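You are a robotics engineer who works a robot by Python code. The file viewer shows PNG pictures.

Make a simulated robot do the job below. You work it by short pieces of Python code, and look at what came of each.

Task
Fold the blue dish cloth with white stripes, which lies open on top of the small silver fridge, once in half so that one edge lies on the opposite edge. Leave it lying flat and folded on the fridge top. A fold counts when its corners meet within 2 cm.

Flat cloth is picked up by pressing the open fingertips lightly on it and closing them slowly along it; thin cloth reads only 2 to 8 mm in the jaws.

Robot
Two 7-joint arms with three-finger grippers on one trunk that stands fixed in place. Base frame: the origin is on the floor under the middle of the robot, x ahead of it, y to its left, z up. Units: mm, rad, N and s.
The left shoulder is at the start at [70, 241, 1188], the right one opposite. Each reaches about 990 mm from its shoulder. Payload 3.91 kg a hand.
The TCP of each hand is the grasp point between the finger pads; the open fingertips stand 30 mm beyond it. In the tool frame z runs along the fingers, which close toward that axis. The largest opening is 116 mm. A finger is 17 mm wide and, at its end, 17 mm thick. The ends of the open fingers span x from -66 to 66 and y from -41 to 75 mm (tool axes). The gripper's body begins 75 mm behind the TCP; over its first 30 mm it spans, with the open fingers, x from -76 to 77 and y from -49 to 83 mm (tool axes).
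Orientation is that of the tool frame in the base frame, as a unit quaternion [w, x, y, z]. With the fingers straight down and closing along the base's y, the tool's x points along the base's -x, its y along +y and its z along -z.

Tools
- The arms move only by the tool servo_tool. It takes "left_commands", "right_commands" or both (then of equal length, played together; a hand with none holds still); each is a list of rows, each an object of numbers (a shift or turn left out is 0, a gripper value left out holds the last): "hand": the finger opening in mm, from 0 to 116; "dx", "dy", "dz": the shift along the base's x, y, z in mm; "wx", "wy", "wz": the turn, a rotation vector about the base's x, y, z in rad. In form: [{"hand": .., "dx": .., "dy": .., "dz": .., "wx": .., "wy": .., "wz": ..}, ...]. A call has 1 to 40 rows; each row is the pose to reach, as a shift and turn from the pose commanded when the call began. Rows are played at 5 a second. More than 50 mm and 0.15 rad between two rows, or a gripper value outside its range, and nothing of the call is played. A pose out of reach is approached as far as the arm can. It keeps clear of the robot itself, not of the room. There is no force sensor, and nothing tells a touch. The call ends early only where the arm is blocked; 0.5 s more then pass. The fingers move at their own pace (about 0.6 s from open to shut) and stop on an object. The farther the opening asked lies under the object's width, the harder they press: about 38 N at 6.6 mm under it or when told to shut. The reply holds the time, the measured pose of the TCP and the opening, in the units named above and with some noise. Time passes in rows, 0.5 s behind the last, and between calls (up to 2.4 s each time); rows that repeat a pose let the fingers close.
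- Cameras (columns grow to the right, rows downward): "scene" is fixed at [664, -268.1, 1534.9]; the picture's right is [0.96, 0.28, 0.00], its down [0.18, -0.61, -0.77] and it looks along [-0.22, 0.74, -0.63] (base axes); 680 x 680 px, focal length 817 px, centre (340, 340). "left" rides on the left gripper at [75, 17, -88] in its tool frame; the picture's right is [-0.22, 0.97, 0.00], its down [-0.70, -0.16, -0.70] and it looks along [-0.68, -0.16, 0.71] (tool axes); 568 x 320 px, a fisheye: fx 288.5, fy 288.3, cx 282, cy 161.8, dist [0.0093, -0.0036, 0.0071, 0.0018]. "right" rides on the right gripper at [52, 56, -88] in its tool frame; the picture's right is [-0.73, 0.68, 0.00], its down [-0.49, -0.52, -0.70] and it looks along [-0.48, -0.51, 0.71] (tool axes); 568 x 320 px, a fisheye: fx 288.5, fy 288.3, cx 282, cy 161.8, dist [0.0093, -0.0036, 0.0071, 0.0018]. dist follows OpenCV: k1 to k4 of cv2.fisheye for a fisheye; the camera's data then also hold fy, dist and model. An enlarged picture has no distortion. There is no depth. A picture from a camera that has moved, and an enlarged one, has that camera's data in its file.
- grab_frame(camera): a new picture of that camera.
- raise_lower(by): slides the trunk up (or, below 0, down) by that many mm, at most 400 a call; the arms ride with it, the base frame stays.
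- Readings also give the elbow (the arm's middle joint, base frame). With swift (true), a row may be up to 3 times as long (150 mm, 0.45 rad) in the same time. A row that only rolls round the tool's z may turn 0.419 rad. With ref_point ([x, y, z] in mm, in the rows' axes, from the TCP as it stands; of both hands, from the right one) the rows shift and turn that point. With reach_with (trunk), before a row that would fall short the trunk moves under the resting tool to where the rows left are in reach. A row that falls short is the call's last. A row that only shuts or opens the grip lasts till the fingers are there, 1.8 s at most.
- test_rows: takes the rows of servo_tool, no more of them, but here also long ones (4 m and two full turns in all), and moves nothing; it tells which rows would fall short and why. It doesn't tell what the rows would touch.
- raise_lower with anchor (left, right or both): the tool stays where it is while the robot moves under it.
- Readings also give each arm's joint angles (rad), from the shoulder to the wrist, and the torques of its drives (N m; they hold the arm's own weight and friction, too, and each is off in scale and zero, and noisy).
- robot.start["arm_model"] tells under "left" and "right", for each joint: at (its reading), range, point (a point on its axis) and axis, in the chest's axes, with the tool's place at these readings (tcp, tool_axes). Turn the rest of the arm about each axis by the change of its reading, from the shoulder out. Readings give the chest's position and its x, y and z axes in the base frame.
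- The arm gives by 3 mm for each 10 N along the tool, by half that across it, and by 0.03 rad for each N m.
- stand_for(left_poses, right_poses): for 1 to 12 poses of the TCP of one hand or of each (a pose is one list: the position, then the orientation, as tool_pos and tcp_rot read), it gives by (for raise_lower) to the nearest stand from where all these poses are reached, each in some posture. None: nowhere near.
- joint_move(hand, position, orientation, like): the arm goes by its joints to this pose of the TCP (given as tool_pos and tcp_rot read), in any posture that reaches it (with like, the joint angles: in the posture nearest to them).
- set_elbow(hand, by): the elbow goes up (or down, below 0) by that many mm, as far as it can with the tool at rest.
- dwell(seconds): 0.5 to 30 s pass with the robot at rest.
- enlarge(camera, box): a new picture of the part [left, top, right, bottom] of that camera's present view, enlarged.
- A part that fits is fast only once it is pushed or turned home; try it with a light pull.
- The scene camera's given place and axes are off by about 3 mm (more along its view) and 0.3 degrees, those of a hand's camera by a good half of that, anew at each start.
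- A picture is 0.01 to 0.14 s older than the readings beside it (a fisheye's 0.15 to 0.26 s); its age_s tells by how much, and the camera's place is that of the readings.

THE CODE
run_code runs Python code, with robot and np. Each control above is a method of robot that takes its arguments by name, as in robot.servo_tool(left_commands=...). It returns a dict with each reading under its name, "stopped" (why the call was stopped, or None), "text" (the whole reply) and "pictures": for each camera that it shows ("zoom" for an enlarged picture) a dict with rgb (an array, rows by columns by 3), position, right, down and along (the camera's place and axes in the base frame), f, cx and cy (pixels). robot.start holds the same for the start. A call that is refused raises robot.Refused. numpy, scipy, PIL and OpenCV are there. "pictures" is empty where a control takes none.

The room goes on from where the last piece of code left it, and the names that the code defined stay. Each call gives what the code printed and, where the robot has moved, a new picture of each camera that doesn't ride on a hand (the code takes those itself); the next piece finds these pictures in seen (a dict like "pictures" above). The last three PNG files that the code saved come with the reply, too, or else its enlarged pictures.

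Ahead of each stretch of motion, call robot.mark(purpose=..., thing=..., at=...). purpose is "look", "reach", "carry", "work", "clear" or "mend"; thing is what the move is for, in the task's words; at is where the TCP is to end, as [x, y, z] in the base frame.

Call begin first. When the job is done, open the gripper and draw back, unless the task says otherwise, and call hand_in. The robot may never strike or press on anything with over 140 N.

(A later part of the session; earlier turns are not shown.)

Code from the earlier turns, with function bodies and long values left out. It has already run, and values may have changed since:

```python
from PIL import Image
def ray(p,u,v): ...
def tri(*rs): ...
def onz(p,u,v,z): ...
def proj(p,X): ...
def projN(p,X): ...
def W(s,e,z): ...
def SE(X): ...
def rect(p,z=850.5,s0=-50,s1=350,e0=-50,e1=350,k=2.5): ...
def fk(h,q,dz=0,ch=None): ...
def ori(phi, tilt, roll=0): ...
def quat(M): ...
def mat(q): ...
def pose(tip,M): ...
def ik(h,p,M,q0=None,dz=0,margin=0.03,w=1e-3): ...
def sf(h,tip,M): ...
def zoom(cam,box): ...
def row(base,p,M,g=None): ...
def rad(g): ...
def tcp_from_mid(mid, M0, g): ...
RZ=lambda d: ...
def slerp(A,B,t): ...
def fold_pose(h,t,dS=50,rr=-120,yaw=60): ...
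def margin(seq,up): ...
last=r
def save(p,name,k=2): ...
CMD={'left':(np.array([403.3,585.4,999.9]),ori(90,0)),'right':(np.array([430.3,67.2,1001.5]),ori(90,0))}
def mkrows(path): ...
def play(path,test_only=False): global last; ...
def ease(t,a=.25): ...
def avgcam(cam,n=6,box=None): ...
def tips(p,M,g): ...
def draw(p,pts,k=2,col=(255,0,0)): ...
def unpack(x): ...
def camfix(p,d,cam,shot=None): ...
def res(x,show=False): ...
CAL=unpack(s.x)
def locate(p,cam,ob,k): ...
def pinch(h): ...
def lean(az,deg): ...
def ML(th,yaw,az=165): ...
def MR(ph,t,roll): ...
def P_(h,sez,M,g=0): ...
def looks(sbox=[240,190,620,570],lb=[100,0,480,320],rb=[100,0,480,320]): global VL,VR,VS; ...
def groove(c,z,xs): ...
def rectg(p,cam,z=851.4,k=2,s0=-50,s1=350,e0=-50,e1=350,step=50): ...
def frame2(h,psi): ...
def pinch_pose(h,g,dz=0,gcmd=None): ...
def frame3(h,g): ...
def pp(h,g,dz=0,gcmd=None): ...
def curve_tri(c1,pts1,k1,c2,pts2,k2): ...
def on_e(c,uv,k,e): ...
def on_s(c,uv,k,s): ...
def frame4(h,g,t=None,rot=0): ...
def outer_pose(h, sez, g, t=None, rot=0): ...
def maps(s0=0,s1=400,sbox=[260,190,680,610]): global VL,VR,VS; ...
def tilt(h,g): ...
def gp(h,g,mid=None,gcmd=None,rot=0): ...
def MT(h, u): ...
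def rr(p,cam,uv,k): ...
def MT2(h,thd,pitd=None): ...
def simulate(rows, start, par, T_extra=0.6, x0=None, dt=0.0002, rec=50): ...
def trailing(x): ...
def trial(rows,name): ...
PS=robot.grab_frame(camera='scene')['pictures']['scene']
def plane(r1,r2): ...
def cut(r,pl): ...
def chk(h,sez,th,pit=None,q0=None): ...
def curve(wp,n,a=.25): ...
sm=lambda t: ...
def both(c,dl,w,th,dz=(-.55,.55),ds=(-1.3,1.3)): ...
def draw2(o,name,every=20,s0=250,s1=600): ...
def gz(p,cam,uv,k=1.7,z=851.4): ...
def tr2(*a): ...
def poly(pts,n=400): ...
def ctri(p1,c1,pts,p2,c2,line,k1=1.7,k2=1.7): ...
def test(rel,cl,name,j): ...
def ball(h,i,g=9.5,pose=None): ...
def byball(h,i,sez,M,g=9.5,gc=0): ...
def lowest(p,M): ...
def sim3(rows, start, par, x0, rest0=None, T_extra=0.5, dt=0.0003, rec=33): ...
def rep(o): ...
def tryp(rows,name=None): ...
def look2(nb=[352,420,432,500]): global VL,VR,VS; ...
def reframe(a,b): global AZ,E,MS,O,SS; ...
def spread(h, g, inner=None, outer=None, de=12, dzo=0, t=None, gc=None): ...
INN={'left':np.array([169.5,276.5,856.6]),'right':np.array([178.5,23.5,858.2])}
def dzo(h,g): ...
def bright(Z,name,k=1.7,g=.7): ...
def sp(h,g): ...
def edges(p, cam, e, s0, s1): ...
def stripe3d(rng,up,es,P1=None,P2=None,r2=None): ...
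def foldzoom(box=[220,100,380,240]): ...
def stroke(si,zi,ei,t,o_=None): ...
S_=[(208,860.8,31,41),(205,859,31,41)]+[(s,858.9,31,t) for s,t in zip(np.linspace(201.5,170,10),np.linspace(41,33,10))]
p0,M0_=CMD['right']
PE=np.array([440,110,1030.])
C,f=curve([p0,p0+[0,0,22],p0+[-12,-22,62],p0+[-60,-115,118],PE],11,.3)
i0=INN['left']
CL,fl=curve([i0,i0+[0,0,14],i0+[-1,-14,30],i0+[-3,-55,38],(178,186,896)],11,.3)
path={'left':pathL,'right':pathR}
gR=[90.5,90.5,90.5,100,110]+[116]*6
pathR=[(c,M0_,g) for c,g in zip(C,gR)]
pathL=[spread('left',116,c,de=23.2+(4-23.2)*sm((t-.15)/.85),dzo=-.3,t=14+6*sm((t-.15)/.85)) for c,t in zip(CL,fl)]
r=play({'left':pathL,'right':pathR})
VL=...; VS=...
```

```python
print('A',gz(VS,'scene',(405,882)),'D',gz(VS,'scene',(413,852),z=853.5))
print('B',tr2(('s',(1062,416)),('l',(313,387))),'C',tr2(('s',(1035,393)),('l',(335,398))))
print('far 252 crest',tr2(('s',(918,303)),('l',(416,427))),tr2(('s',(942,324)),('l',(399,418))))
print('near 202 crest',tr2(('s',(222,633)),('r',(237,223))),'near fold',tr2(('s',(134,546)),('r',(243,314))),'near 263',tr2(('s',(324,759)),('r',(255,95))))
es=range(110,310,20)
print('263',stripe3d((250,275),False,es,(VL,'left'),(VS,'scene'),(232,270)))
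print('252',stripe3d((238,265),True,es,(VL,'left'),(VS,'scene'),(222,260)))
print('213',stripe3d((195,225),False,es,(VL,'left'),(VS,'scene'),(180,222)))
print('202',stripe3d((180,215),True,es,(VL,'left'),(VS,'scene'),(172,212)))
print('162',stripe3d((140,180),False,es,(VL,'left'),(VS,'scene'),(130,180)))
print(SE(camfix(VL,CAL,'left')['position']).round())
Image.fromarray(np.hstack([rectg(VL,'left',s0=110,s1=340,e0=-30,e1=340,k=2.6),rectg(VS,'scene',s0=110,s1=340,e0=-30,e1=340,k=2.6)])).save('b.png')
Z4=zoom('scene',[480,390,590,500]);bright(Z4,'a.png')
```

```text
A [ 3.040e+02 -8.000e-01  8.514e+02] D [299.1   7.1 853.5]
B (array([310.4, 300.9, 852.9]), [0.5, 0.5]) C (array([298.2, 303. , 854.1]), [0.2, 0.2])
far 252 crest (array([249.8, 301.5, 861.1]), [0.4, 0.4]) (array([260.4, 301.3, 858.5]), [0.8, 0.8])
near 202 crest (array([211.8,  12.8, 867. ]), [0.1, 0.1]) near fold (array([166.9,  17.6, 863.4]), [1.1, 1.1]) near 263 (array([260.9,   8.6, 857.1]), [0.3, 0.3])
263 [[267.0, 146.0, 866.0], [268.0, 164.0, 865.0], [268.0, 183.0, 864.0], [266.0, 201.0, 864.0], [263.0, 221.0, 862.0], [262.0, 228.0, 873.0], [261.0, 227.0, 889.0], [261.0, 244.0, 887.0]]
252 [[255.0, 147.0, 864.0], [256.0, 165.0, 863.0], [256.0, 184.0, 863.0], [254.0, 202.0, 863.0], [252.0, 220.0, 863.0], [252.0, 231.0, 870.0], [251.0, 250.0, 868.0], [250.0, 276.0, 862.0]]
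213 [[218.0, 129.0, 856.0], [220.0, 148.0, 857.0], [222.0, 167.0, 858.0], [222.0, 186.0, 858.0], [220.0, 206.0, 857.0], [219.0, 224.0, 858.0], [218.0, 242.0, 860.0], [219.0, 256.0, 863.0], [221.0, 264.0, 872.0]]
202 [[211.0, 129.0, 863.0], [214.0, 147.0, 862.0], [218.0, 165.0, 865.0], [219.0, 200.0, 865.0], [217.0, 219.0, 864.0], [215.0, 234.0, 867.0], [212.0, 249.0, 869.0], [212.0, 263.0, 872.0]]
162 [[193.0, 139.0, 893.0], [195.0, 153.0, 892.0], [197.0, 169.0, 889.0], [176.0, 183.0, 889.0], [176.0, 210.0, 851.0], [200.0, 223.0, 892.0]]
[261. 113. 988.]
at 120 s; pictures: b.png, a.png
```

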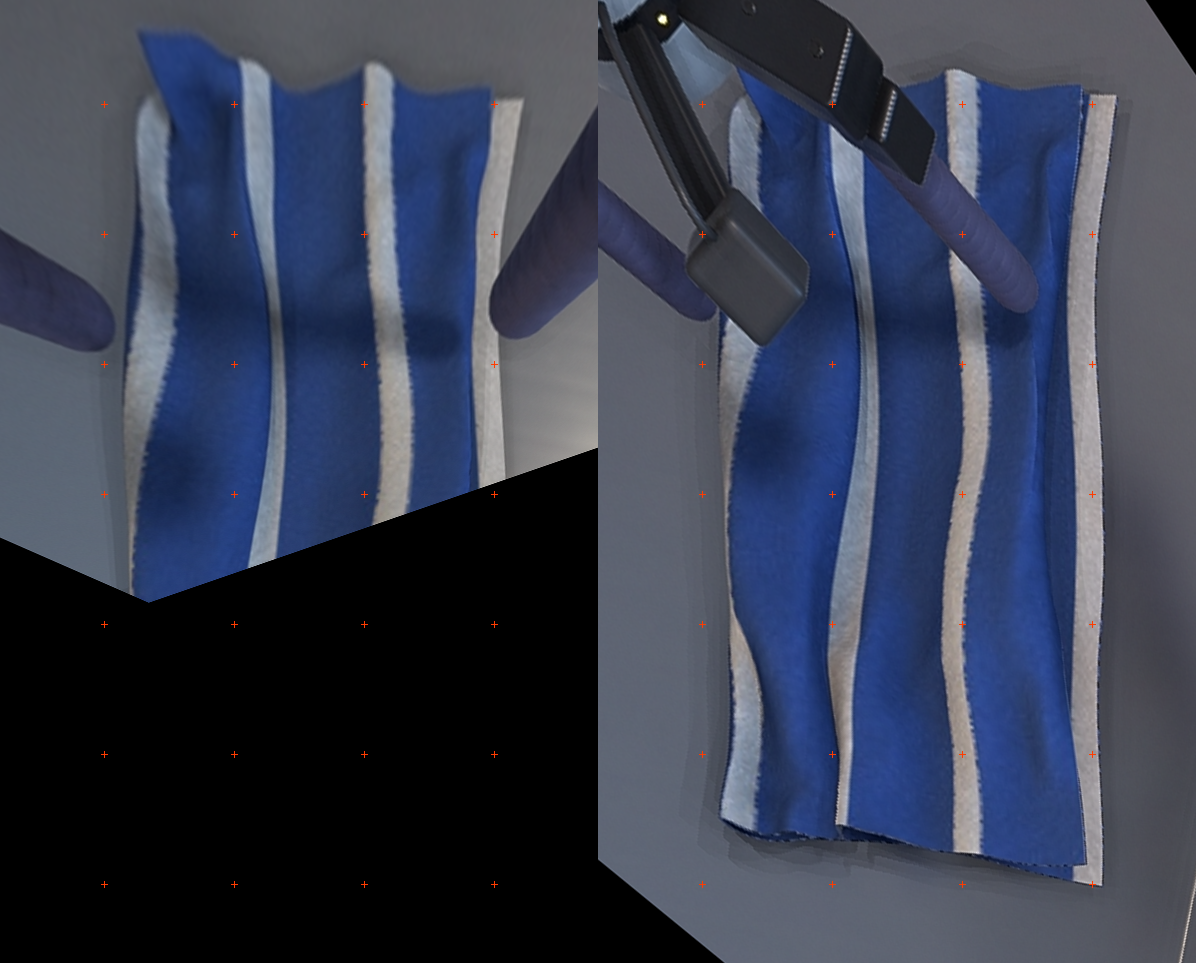

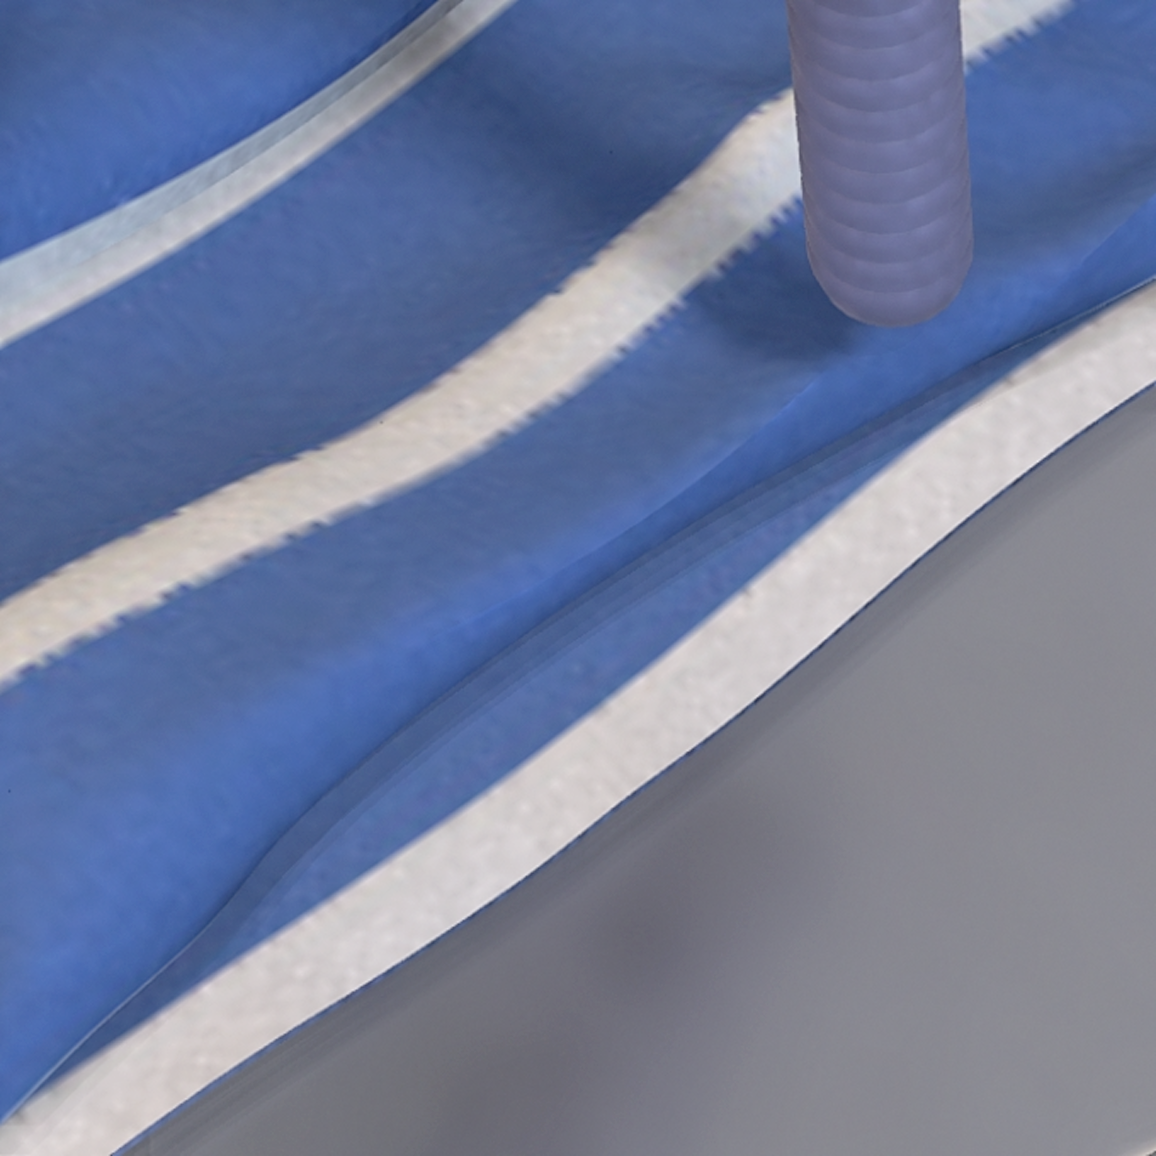

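```python
def two(h,i_,o_,t):
    i_=np.array(i_,float);o_=np.array(o_,float);D=np.linalg.norm(o_-i_);g=min(116,2*(D/3**.5-8.5))
    return spread(h,g,i_,de=o_[1]-i_[1],dzo=o_[2]-i_[2],t=t)
K=[((179,182,893),(293.5,186,894)),((182,173,885),(292.5,177,887)),((184,166,875),(290.5,170,878.5)),((185,164,865),(287.5,167.5,871.5)),((185,164,859),(283.3,167,870)),((185,164,857.5),(279.3,167,868.3)),((185,164,857.3),(276.3,167,864.8)),((185,164,857.3),(274,167,860.5)),((185,164,857.3),(274,167,858.6))]
K+=[((185,164,857.3),(s,167,858.6)) for s in np.linspace(277.3,297,7)]
path={'left':[two('left',a,b,20) for a,b in K]}
gs=[x[2] for x in path['left']];print(np.round(gs,1))
play(path,True)
```

```text
[115.3 110.7 106.1 101.7  97.3  92.7  88.8  85.9  85.8  89.6  93.4  97.2
 101.  104.8 108.6 112.4]
left 16 rows, max step [12.831  0.048]
every row is in reach
at 120 s; pictures: scene
```

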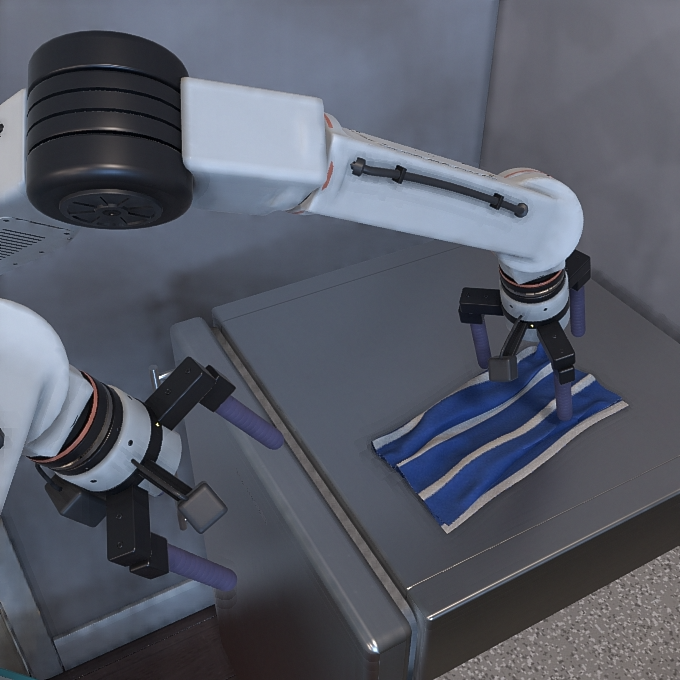

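```python
P9=[list(x) for x in path['left'][:9]];P9[0][2]=116;P9[7][2]=P9[8][2]=85.6
rest_=path['left'][9:]
robot.mark(purpose='work',thing='blue dish cloth: smooth the middle of the upper edge onto the lower edge',at=[float(x) for x in rest_[-1][0]])
r=play({'left':[tuple(x) for x in P9]})
if r:
    print([SE(t).round(1) for t in tips(np.array(last['left_tool_pos']),mat(last['left_tcp_rot']),last['left_finger_gap'])])
    VS=zoom('scene',[335,290,655,610]);save(VS,'s.png',1.7);Z4=zoom('scene',[480,390,590,500]);bright(Z4,'a.png')
```

```text
left 9 rows, max step [12.831  0.048]
every row is in reach
time_s: 122.3
left_tool_pos: [658.6, 455.0, 889.5]
left_tcp_rot: [0.167, -0.684, 0.709, 0.035]
left_finger_gap: 84.6
left_joint angles: [2.281, -0.255, -0.635, 1.656, 0.876, -0.733, 0.991]
left_joint torques: [22.61, -1.98, -6.98, -7.21, -0.04, -0.04, 0.05]
left_elbow: [363.7, 165.8, 1305.4]
right_tool_pos: [437.8, 108.3, 1030.9]
right_tcp_rot: [-0.189, 0.94, 0.19, 0.21]
right_finger_gap: 116.1
right_joint angles: [1.665, 0.428, 1.862, 2.19, 0.887, 1.691, 0.876]
right_joint torques: [19.35, -0.12, 12.68, -3.1, -0.59, -0.77, 0.16]
right_elbow: [416.5, -366.6, 1127.4]
left joints allow a turn about the tool's z of: [5.411, -0.873]
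trunk travel left (down, up): [-625.0, 215.0]
chest position: [4.6, 0.4, 1088.5]
chest axes: [[1.0, 0.0, -0.0042], [0.0, 1.0, -0.0002], [0.0042, 0.0002, 1.0]]
left pos err [-0.7 -1.8  2.6] rot err [-0.004  0.005 -0.002]
[array([185.8, 162.4, 860.2]), array([227.2, 235.5, 886.3]), array([273.8, 165.1, 861.3])]
at 122 s; pictures: scene, s.png, a.png
```

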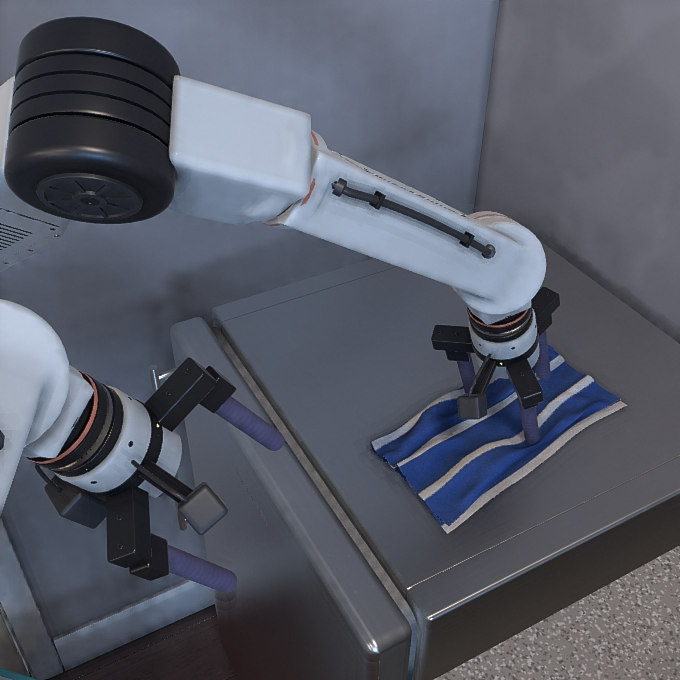

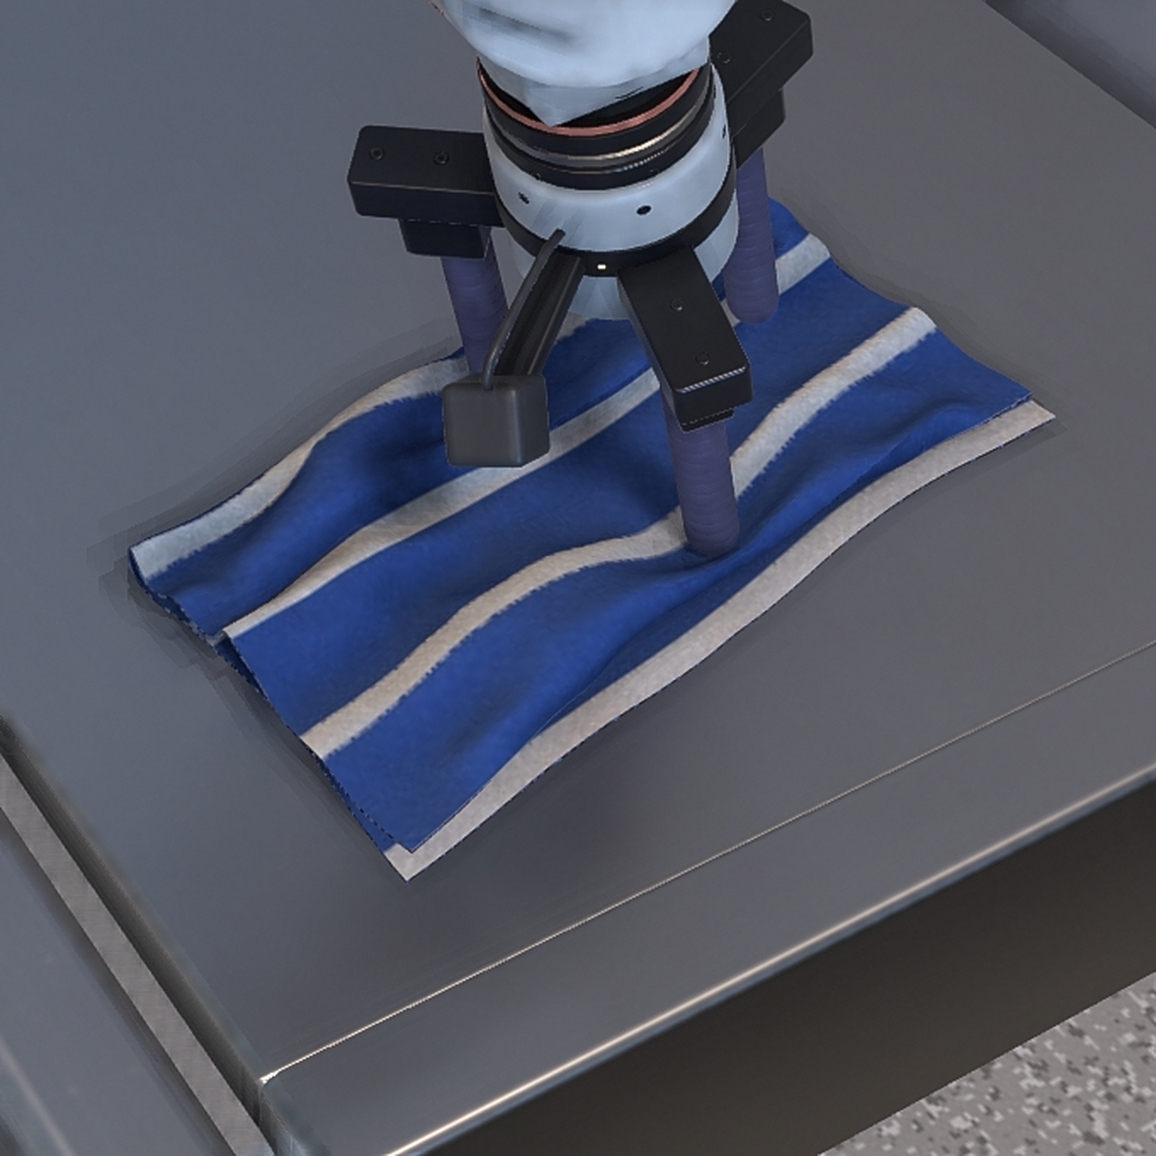

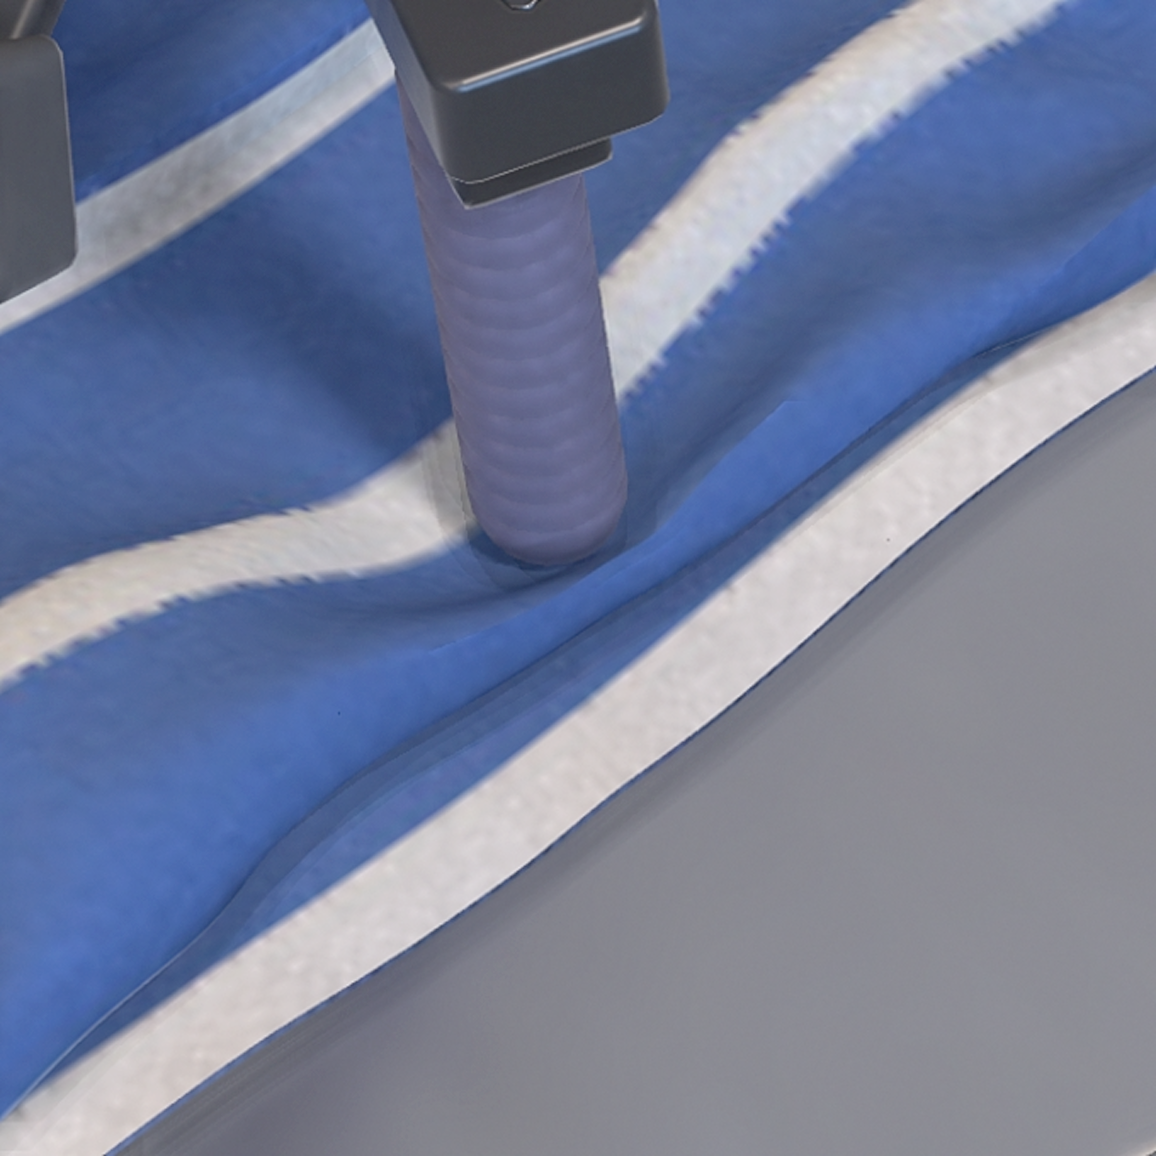

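```python
print([edges(VS,'scene',e,275,320) for e in (130,165,200)])
oo=(297.3,166.5,856.2)
K=[((186,164,862),(274.3,167,863.5),20),((194,164,873),(277,167,873),22),((212,164,879),(285,167,877),25),((234,164,879),(293,167,875),28),((251,164,874),(296.8,166.5,868),30),((258,164,866),(297.3,166.5,860.5),30),((258,164,860.3),oo,30),((258,164,858.5),oo,30)]
K+=[((s,164,858.5),oo,30) for s in np.linspace(254.5,230,8)]
pl=[list(two('left',*k)) for k in K];pl[0][2]=85.6;g_=pl[7][2];pl[5][2]=pl[6][2]=g_
print(np.round([x[2] for x in pl],1),min(lowest(x[0],x[1]) for x in pl))
robot.mark(purpose='mend',thing='blue dish cloth: uncurl the middle of the upper edge',at=[float(x) for x in pl[-1][0]])
r=play({'left':[tuple(x) for x in pl]})
if r:
    print([SE(t).round(1) for t in tips(np.array(last['left_tool_pos']),mat(last['left_tcp_rot']),last['left_finger_gap'])])
    VS=zoom('scene',[335,290,655,610]);save(VS,'s.png',1.7);Z4=zoom('scene',[480,390,590,500]);bright(Z4,'a.png');VL=zoom('left',[40,0,528,320]);bright(VL,'zl.png')
```

```text
[[(np.float64(292.29999999999905), True)], [(np.float64(291.2999999999991), True)], [(np.float64(288.69999999999925), True)]]
[85.6 78.9 67.4 51.4 36.4 28.5 28.5 28.5 32.6 36.6 40.6 44.7 48.7 52.7
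 56.8 60.8] 914.2638920220687
left 16 rows, max step [17.147  0.073]
every row is in reach
time_s: 126.8
left_tool_pos: [683.0, 424.7, 889.9]
left_tcp_rot: [0.248, -0.671, 0.694, 0.077]
left_finger_gap: 60.5
left_joint angles: [2.349, -0.209, -0.4, 1.66, 0.112, -0.524, 1.604]
left_joint torques: [22.44, 0.49, -5.21, -7.0, -0.22, -0.16, -0.08]
left_elbow: [351.7, 176.9, 1320.6]
right_tool_pos: [437.7, 108.0, 1031.0]
right_tcp_rot: [-0.189, 0.94, 0.19, 0.21]
right_finger_gap: 116.1
right_joint angles: [1.665, 0.428, 1.862, 2.189, 0.888, 1.691, 0.876]
right_joint torques: [19.26, 0.63, 12.98, -3.35, -0.6, -0.71, 0.25]
right_elbow: [416.5, -366.6, 1127.4]
left joints allow a turn about the tool's z of: [5.76, -0.873]
trunk travel left (down, up): [-625.0, 215.0]
chest position: [4.9, -0.4, 1086.8]
chest axes: [[1.0, -0.0001, -0.004], [0.0001, 1.0, 0.0], [0.004, 0.0, 1.0]]
left pos err [ 0.1 -2.9  4.2] rot err [-0.003 -0.005  0.006]
[array([232. , 161.5, 862.5]), array([264.2, 213.2, 890.7]), array([299.1, 164.4, 860.7])]
at 127 s; pictures: scene, s.png, a.png, zl.png
```

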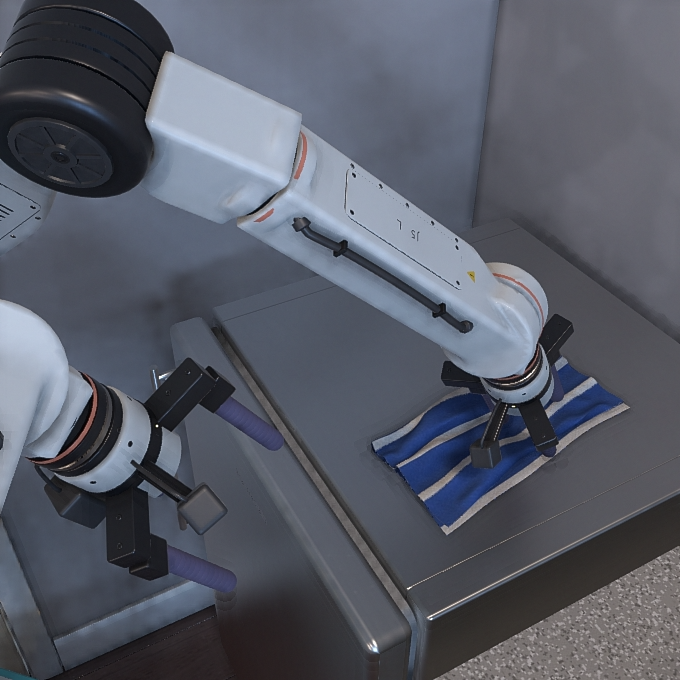

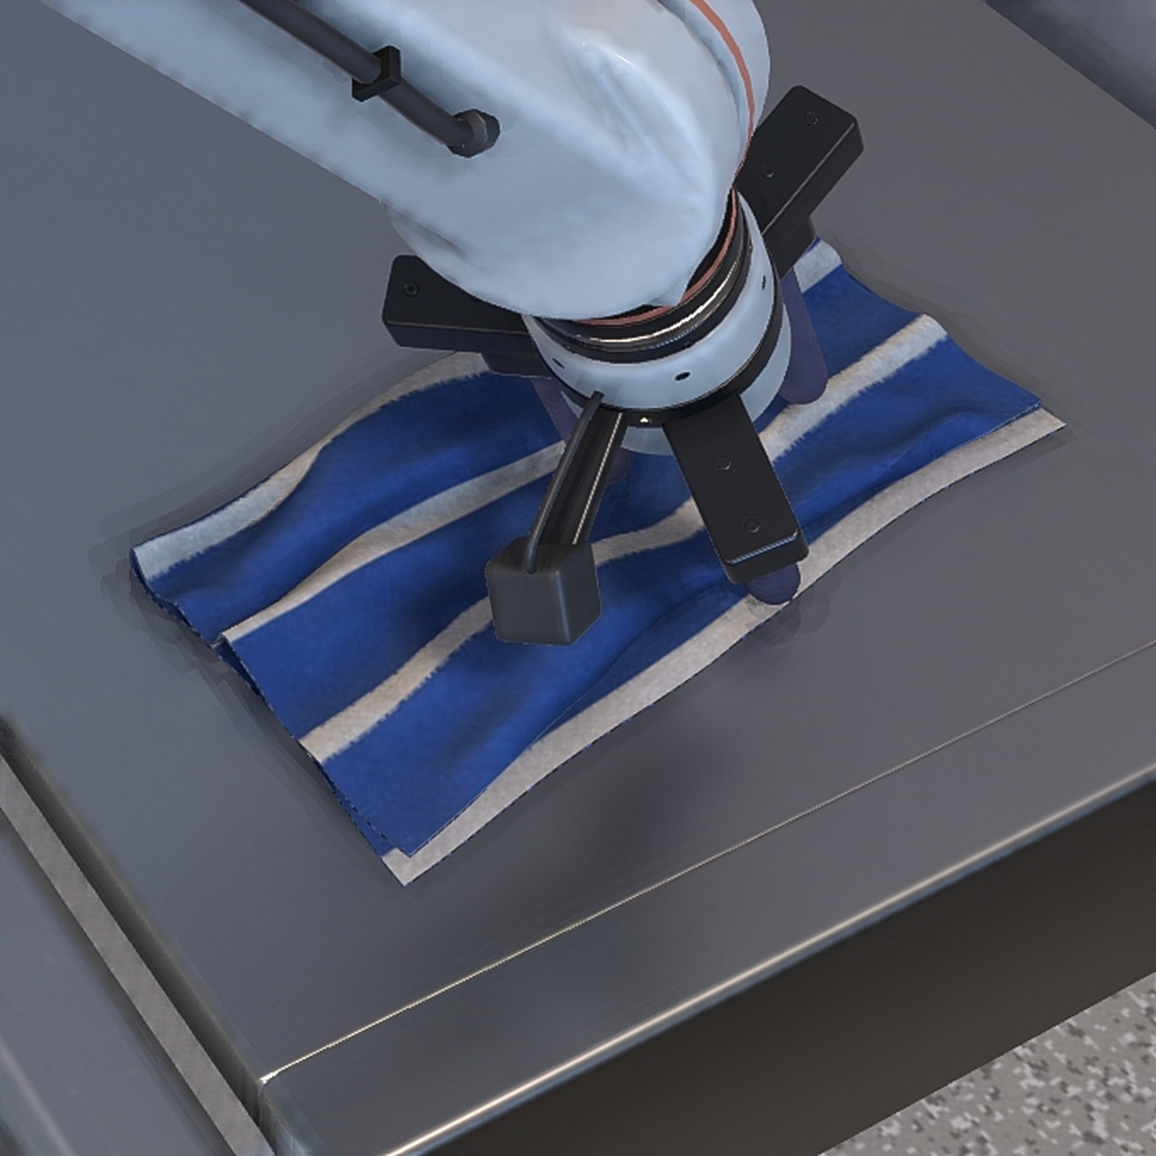

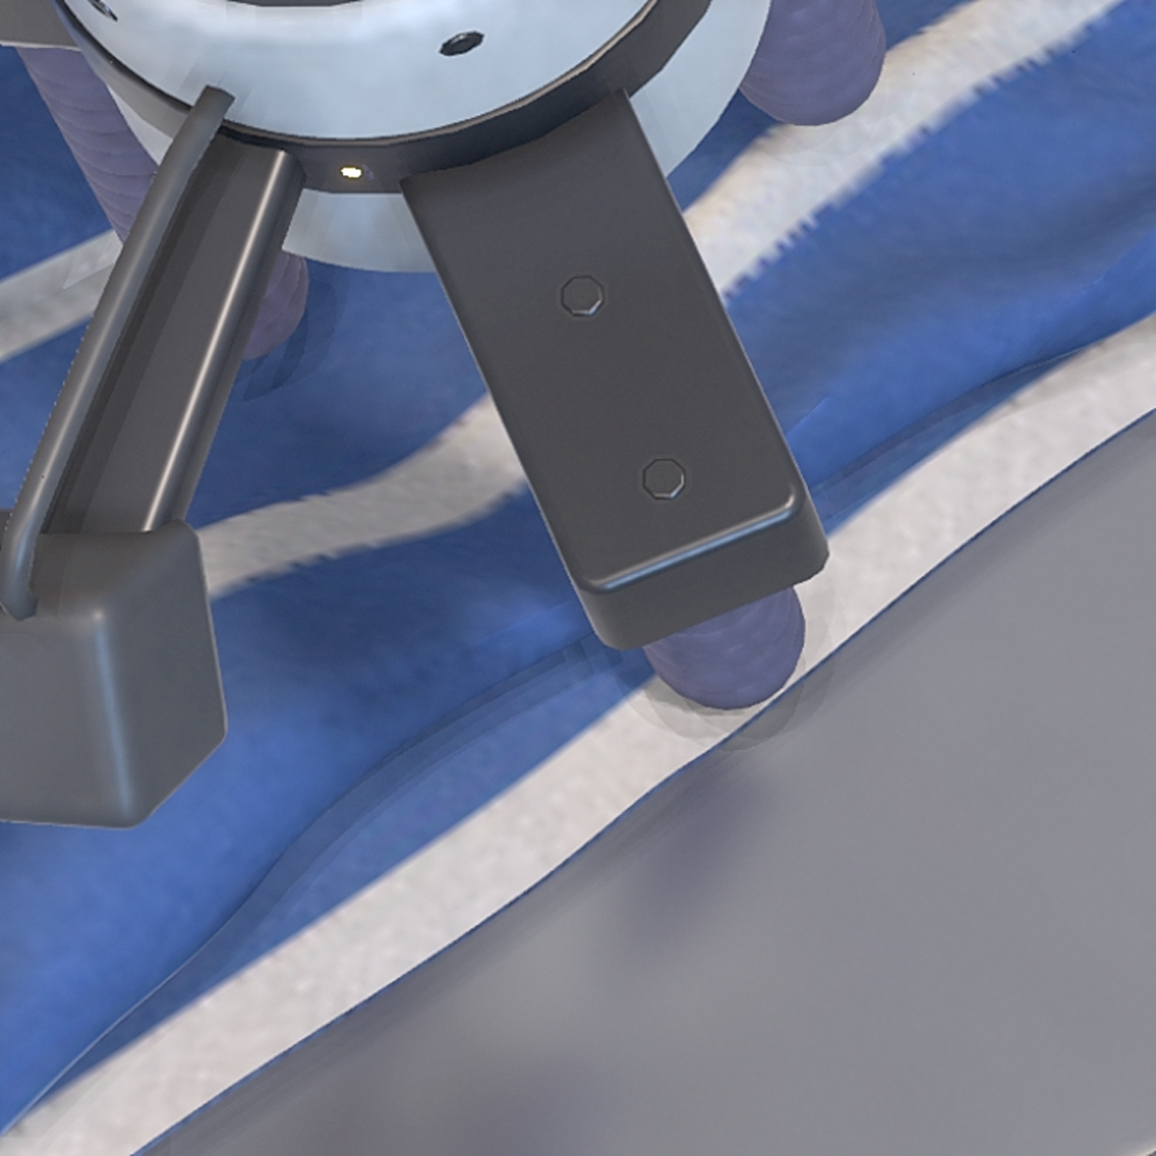

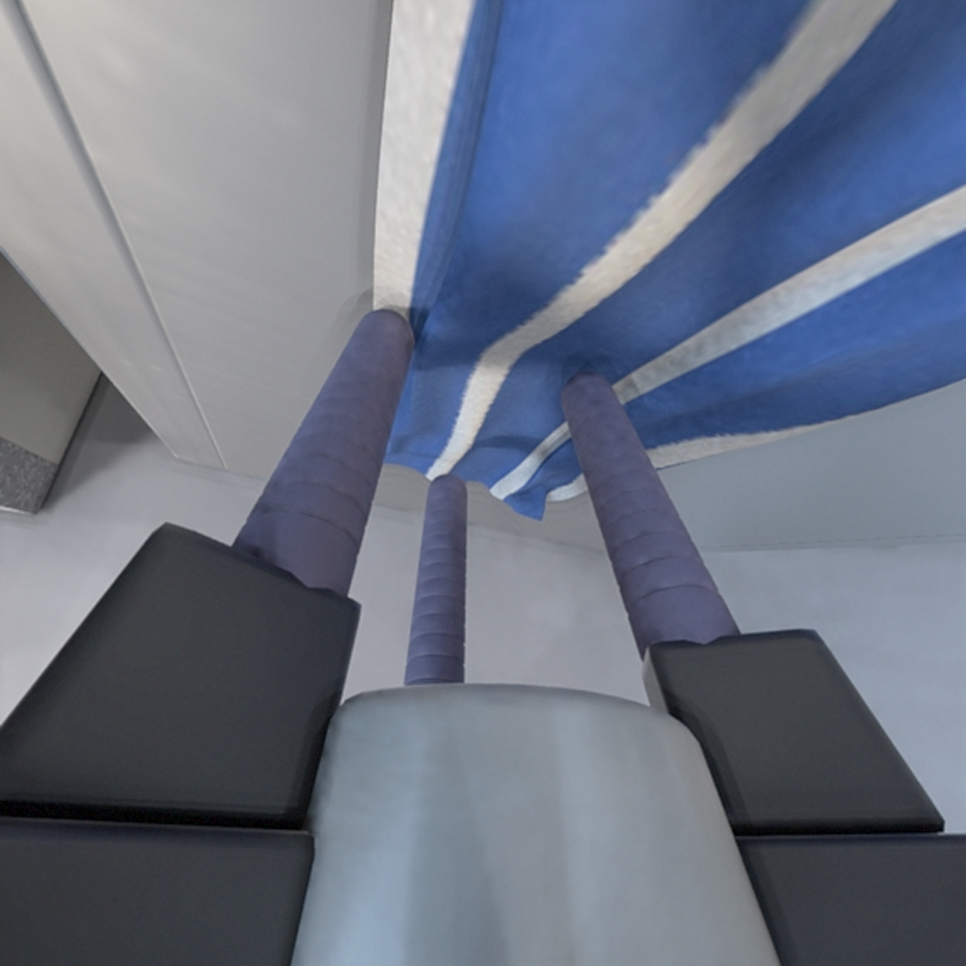

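```python
Z2=zoom('left',[200,0,380,200]);bright(Z2,'zl.png',1.9,.6)
Z4=zoom('scene',[480,440,550,510]);bright(Z4,'a.png',1.6,.6)
ZS=zoom('scene',[440,380,640,550])
Image.fromarray(np.clip((np.hstack([rectg(ZS,'scene',z=853,s0=240,s1=320,e0=20,e1=280,k=4,step=20),rectg(VL,'left',z=853,s0=240,s1=320,e0=20,e1=280,k=4,step=20)])/255.)**.6*270,0,255).astype(np.uint8)).save('b.png')
print(SE(camfix(VL,CAL,'left')['position']).round())
```

```text
[293.  64. 928.]
at 127 s; pictures: zl.png, a.png, b.png
```

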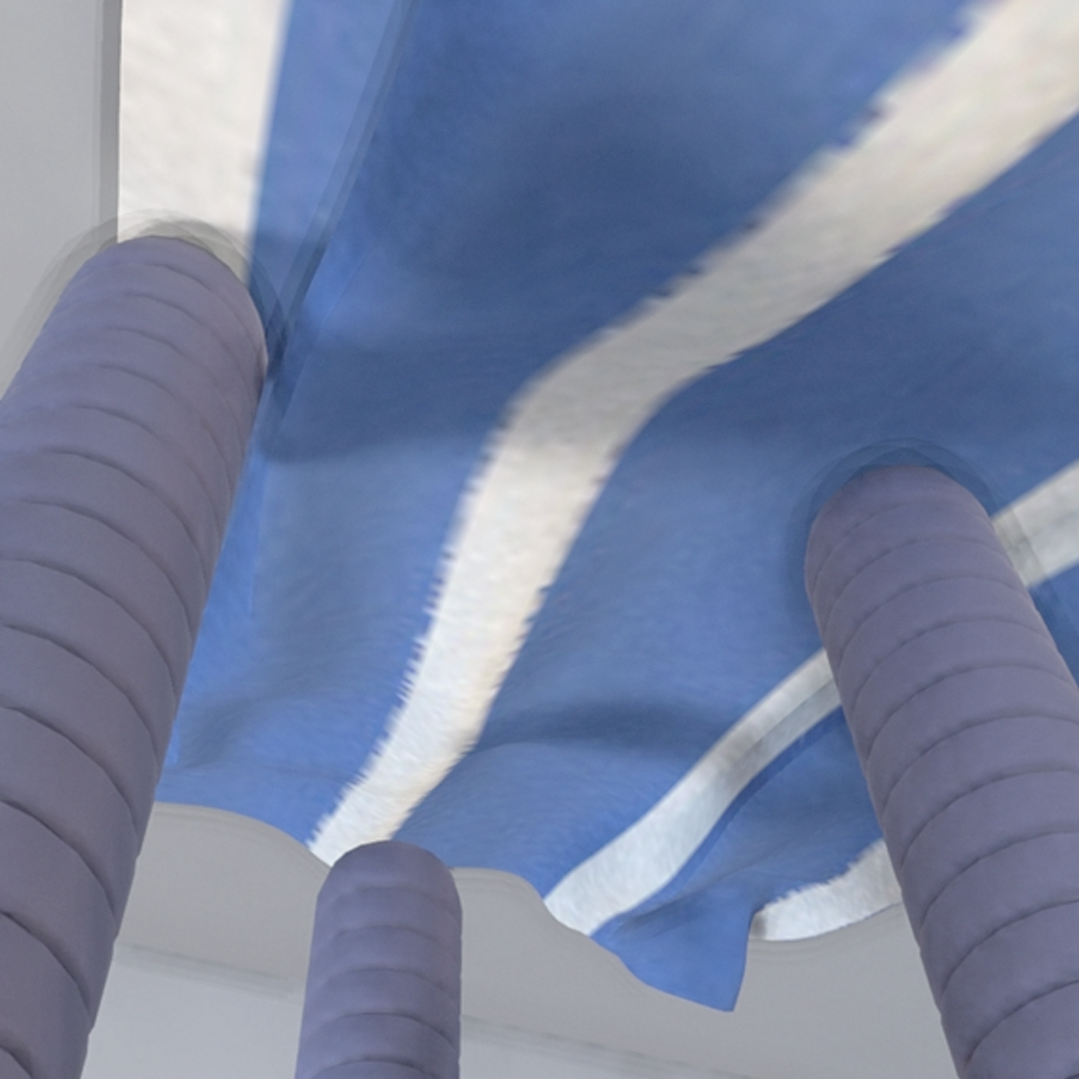

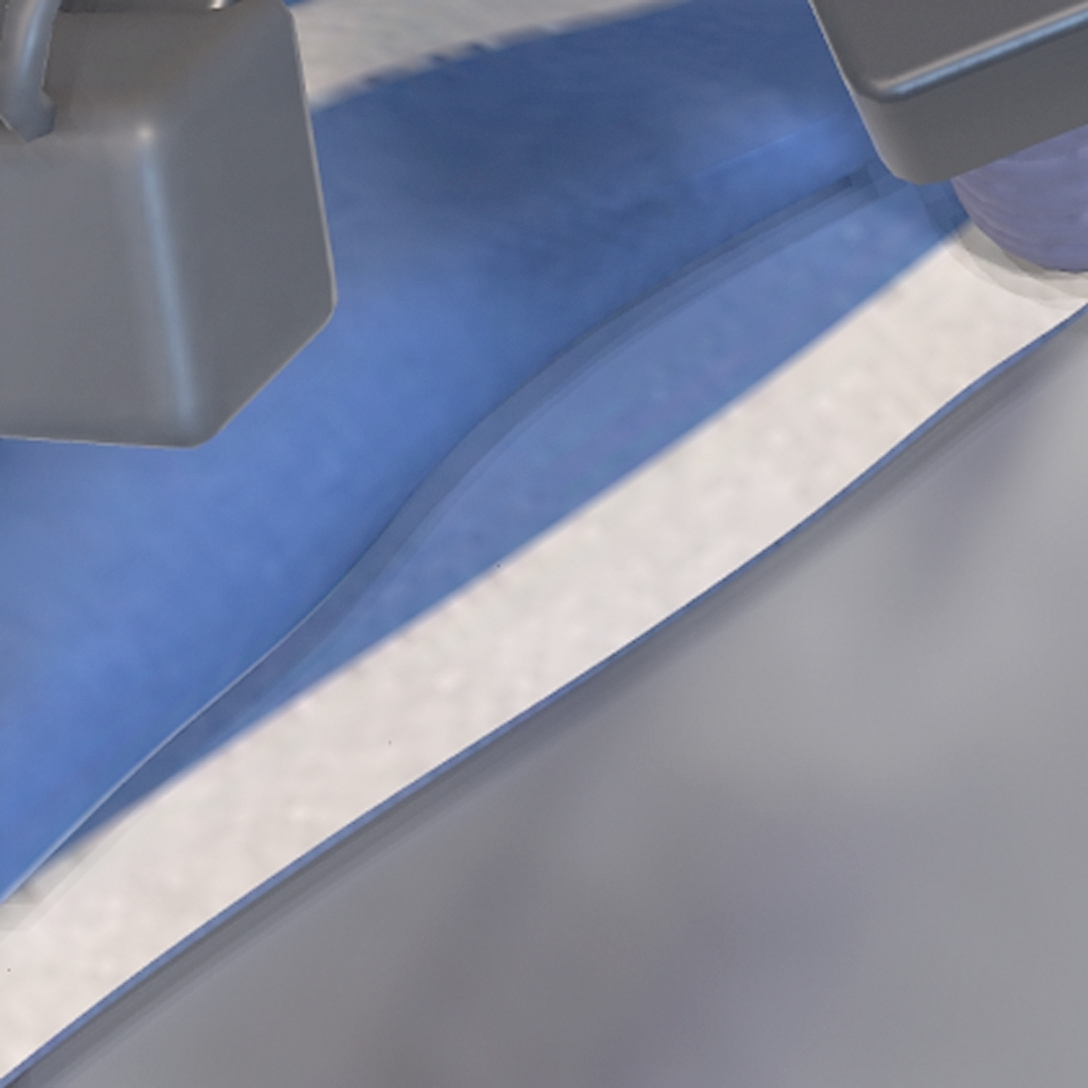

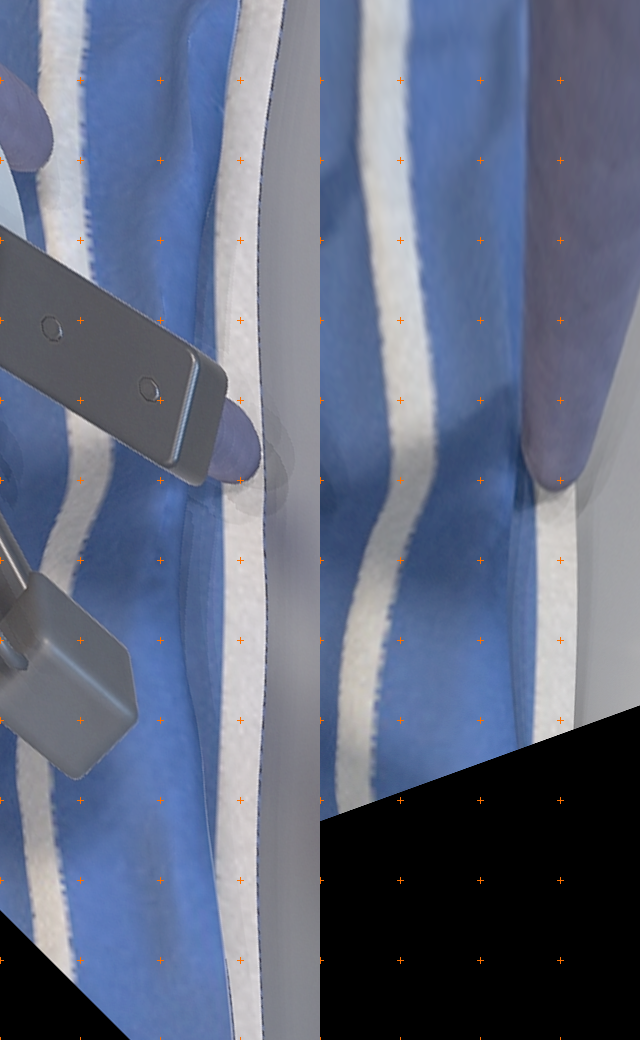

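```python
p0,M0=CMD['left'];p0=np.array(p0)
end=np.array([520.,480.,1060.])
wp=[p0,p0+[0,0,25],p0+[-6,2,60],p0+[-60,20,130],end]
P,f=curve(wp,12,.25)
g0=last['left_finger_gap'];print(g0)
rows=[]
gc=61.
for p,ff in zip(P,f):
    dz=p[2]-p0[2]
    g=None if dz<45 else 116.
    rows.append((p,M0,g))
    print(p.round(1),g)
```

```text
60.5
[683.  427.6 890.7] None
[683.1 427.6 905.7] None
[680.7 428.4 930.5] None
[671.8 431.4 958.8] 116.0
[656.3 436.6 983.8] 116.0
[ 636.2  443.3 1005. ] 116.0
[ 613.1  450.8 1022.4] 116.0
[ 587.7  458.9 1036. ] 116.0
[ 561.   467.3 1046.8] 116.0
[ 538.3  474.3 1054.4] 116.0
[ 524.6  478.6 1058.6] 116.0
[ 520.  480. 1060.] 116.0
at 127 s; pictures: none, as the robot has not moved
```

```python
rows=[]
for p in P:
    dz=p[2]-p0[2]
    rows.append((p,M0,None if dz<40 else 116.))
try:
    kw=mkrows({'left':rows}); print(kw['left_commands'][:5])
    ok=True
except Exception as ex:
    print('err',ex); ok=False
if ok and all(('hand' not in r) or r['hand'] is not None for r in kw['left_commands']):
    robot.mark(purpose='clear',thing='blue dish cloth with white stripes',at=[float(v) for v in end])
    r=play({'left':rows})
```

```text
left 12 rows, max step [29.947  0.   ]
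[{'dx': 0.11633640903539799, 'dy': -0.03820194096488194, 'dz': 4.991229465796437, 'wx': 0.0, 'wy': 0.0, 'wz': 0.0}, {'dx': 0.1753118596816421, 'dy': -0.057567990705024386, 'dz': 19.96795474776684, 'wx': 0.0, 'wy': 0.0, 'wz': 0.0}, {'dx': -2.2123196533841565, 'dy': 0.7316380667033968, 'dz': 44.7753224247989, 'wx': 0.0, 'wy': 0.0, 'wz': 0.0, 'hand': 116.0}, {'dx': -11.16601282795068, 'dy': 3.744097352122594, 'dz': 73.10480505295243, 'wx': 0.0, 'wy': 0.0, 'wz': 0.0, 'hand': 116.0}, {'dx': -26.64734611324093, 'dy': 8.964249253932678, 'dz': 98.13493012195227, 'wx': 0.0, 'wy': 0.0, 'wz': 0.0, 'hand': 116.0}]
left 12 rows, max step [29.947  0.   ]
every row is in reach
time_s: 129.8
left_tool_pos: [519.6, 477.2, 1062.2]
left_tcp_rot: [0.248, -0.667, 0.698, 0.078]
left_finger_gap: 115.5
left_joint angles: [2.944, -0.173, -0.469, 2.059, 0.021, -0.653, 1.415]
left_joint torques: [13.84, -3.85, -2.72, -10.58, -0.16, 0.12, 0.04]
left_elbow: [171.3, 190.4, 1441.9]
right_tool_pos: [437.9, 108.5, 1030.9]
right_tcp_rot: [-0.189, 0.94, 0.19, 0.21]
right_finger_gap: 116.1
right_joint angles: [1.663, 0.429, 1.861, 2.189, 0.887, 1.689, 0.874]
right_joint torques: [19.21, 0.04, 12.3, -3.23, -0.65, -0.62, 0.24]
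right_elbow: [416.5, -366.6, 1127.4]
left joints allow a turn about the tool's z of: [4.538, -0.698]
trunk travel left (down, up): [-625.0, 215.0]
chest position: [3.4, -0.1, 1088.4]
chest axes: [[1.0, 0.0, -0.0034], [0.0, 1.0, -0.0005], [0.0034, 0.0005, 1.0]]
left pos err [-0.4 -2.8  2.2] rot err [-0.    -0.001 -0.004]
at 130 s; pictures: scene
```

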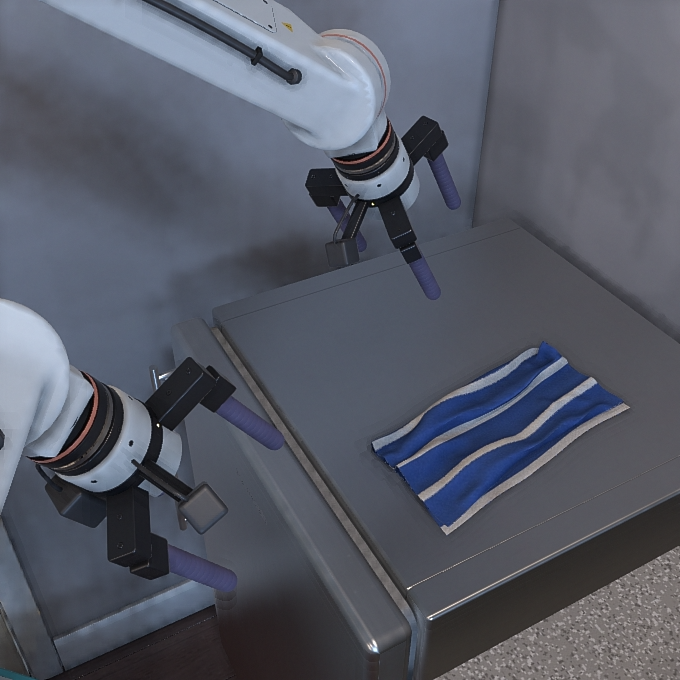

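```python
Z0=zoom('scene',[335,290,655,610]);bright(Z0,'f0.png')
ZA=zoom('scene',[395,465,495,565]);bright(ZA,'fA.png')
ZB=zoom('scene',[560,355,660,455]);bright(ZB,'fB.png')
print(ZA['rgb'].shape)
```

```text
(680, 680, 3)
at 130 s; pictures: f0.png, fA.png, fB.png
```

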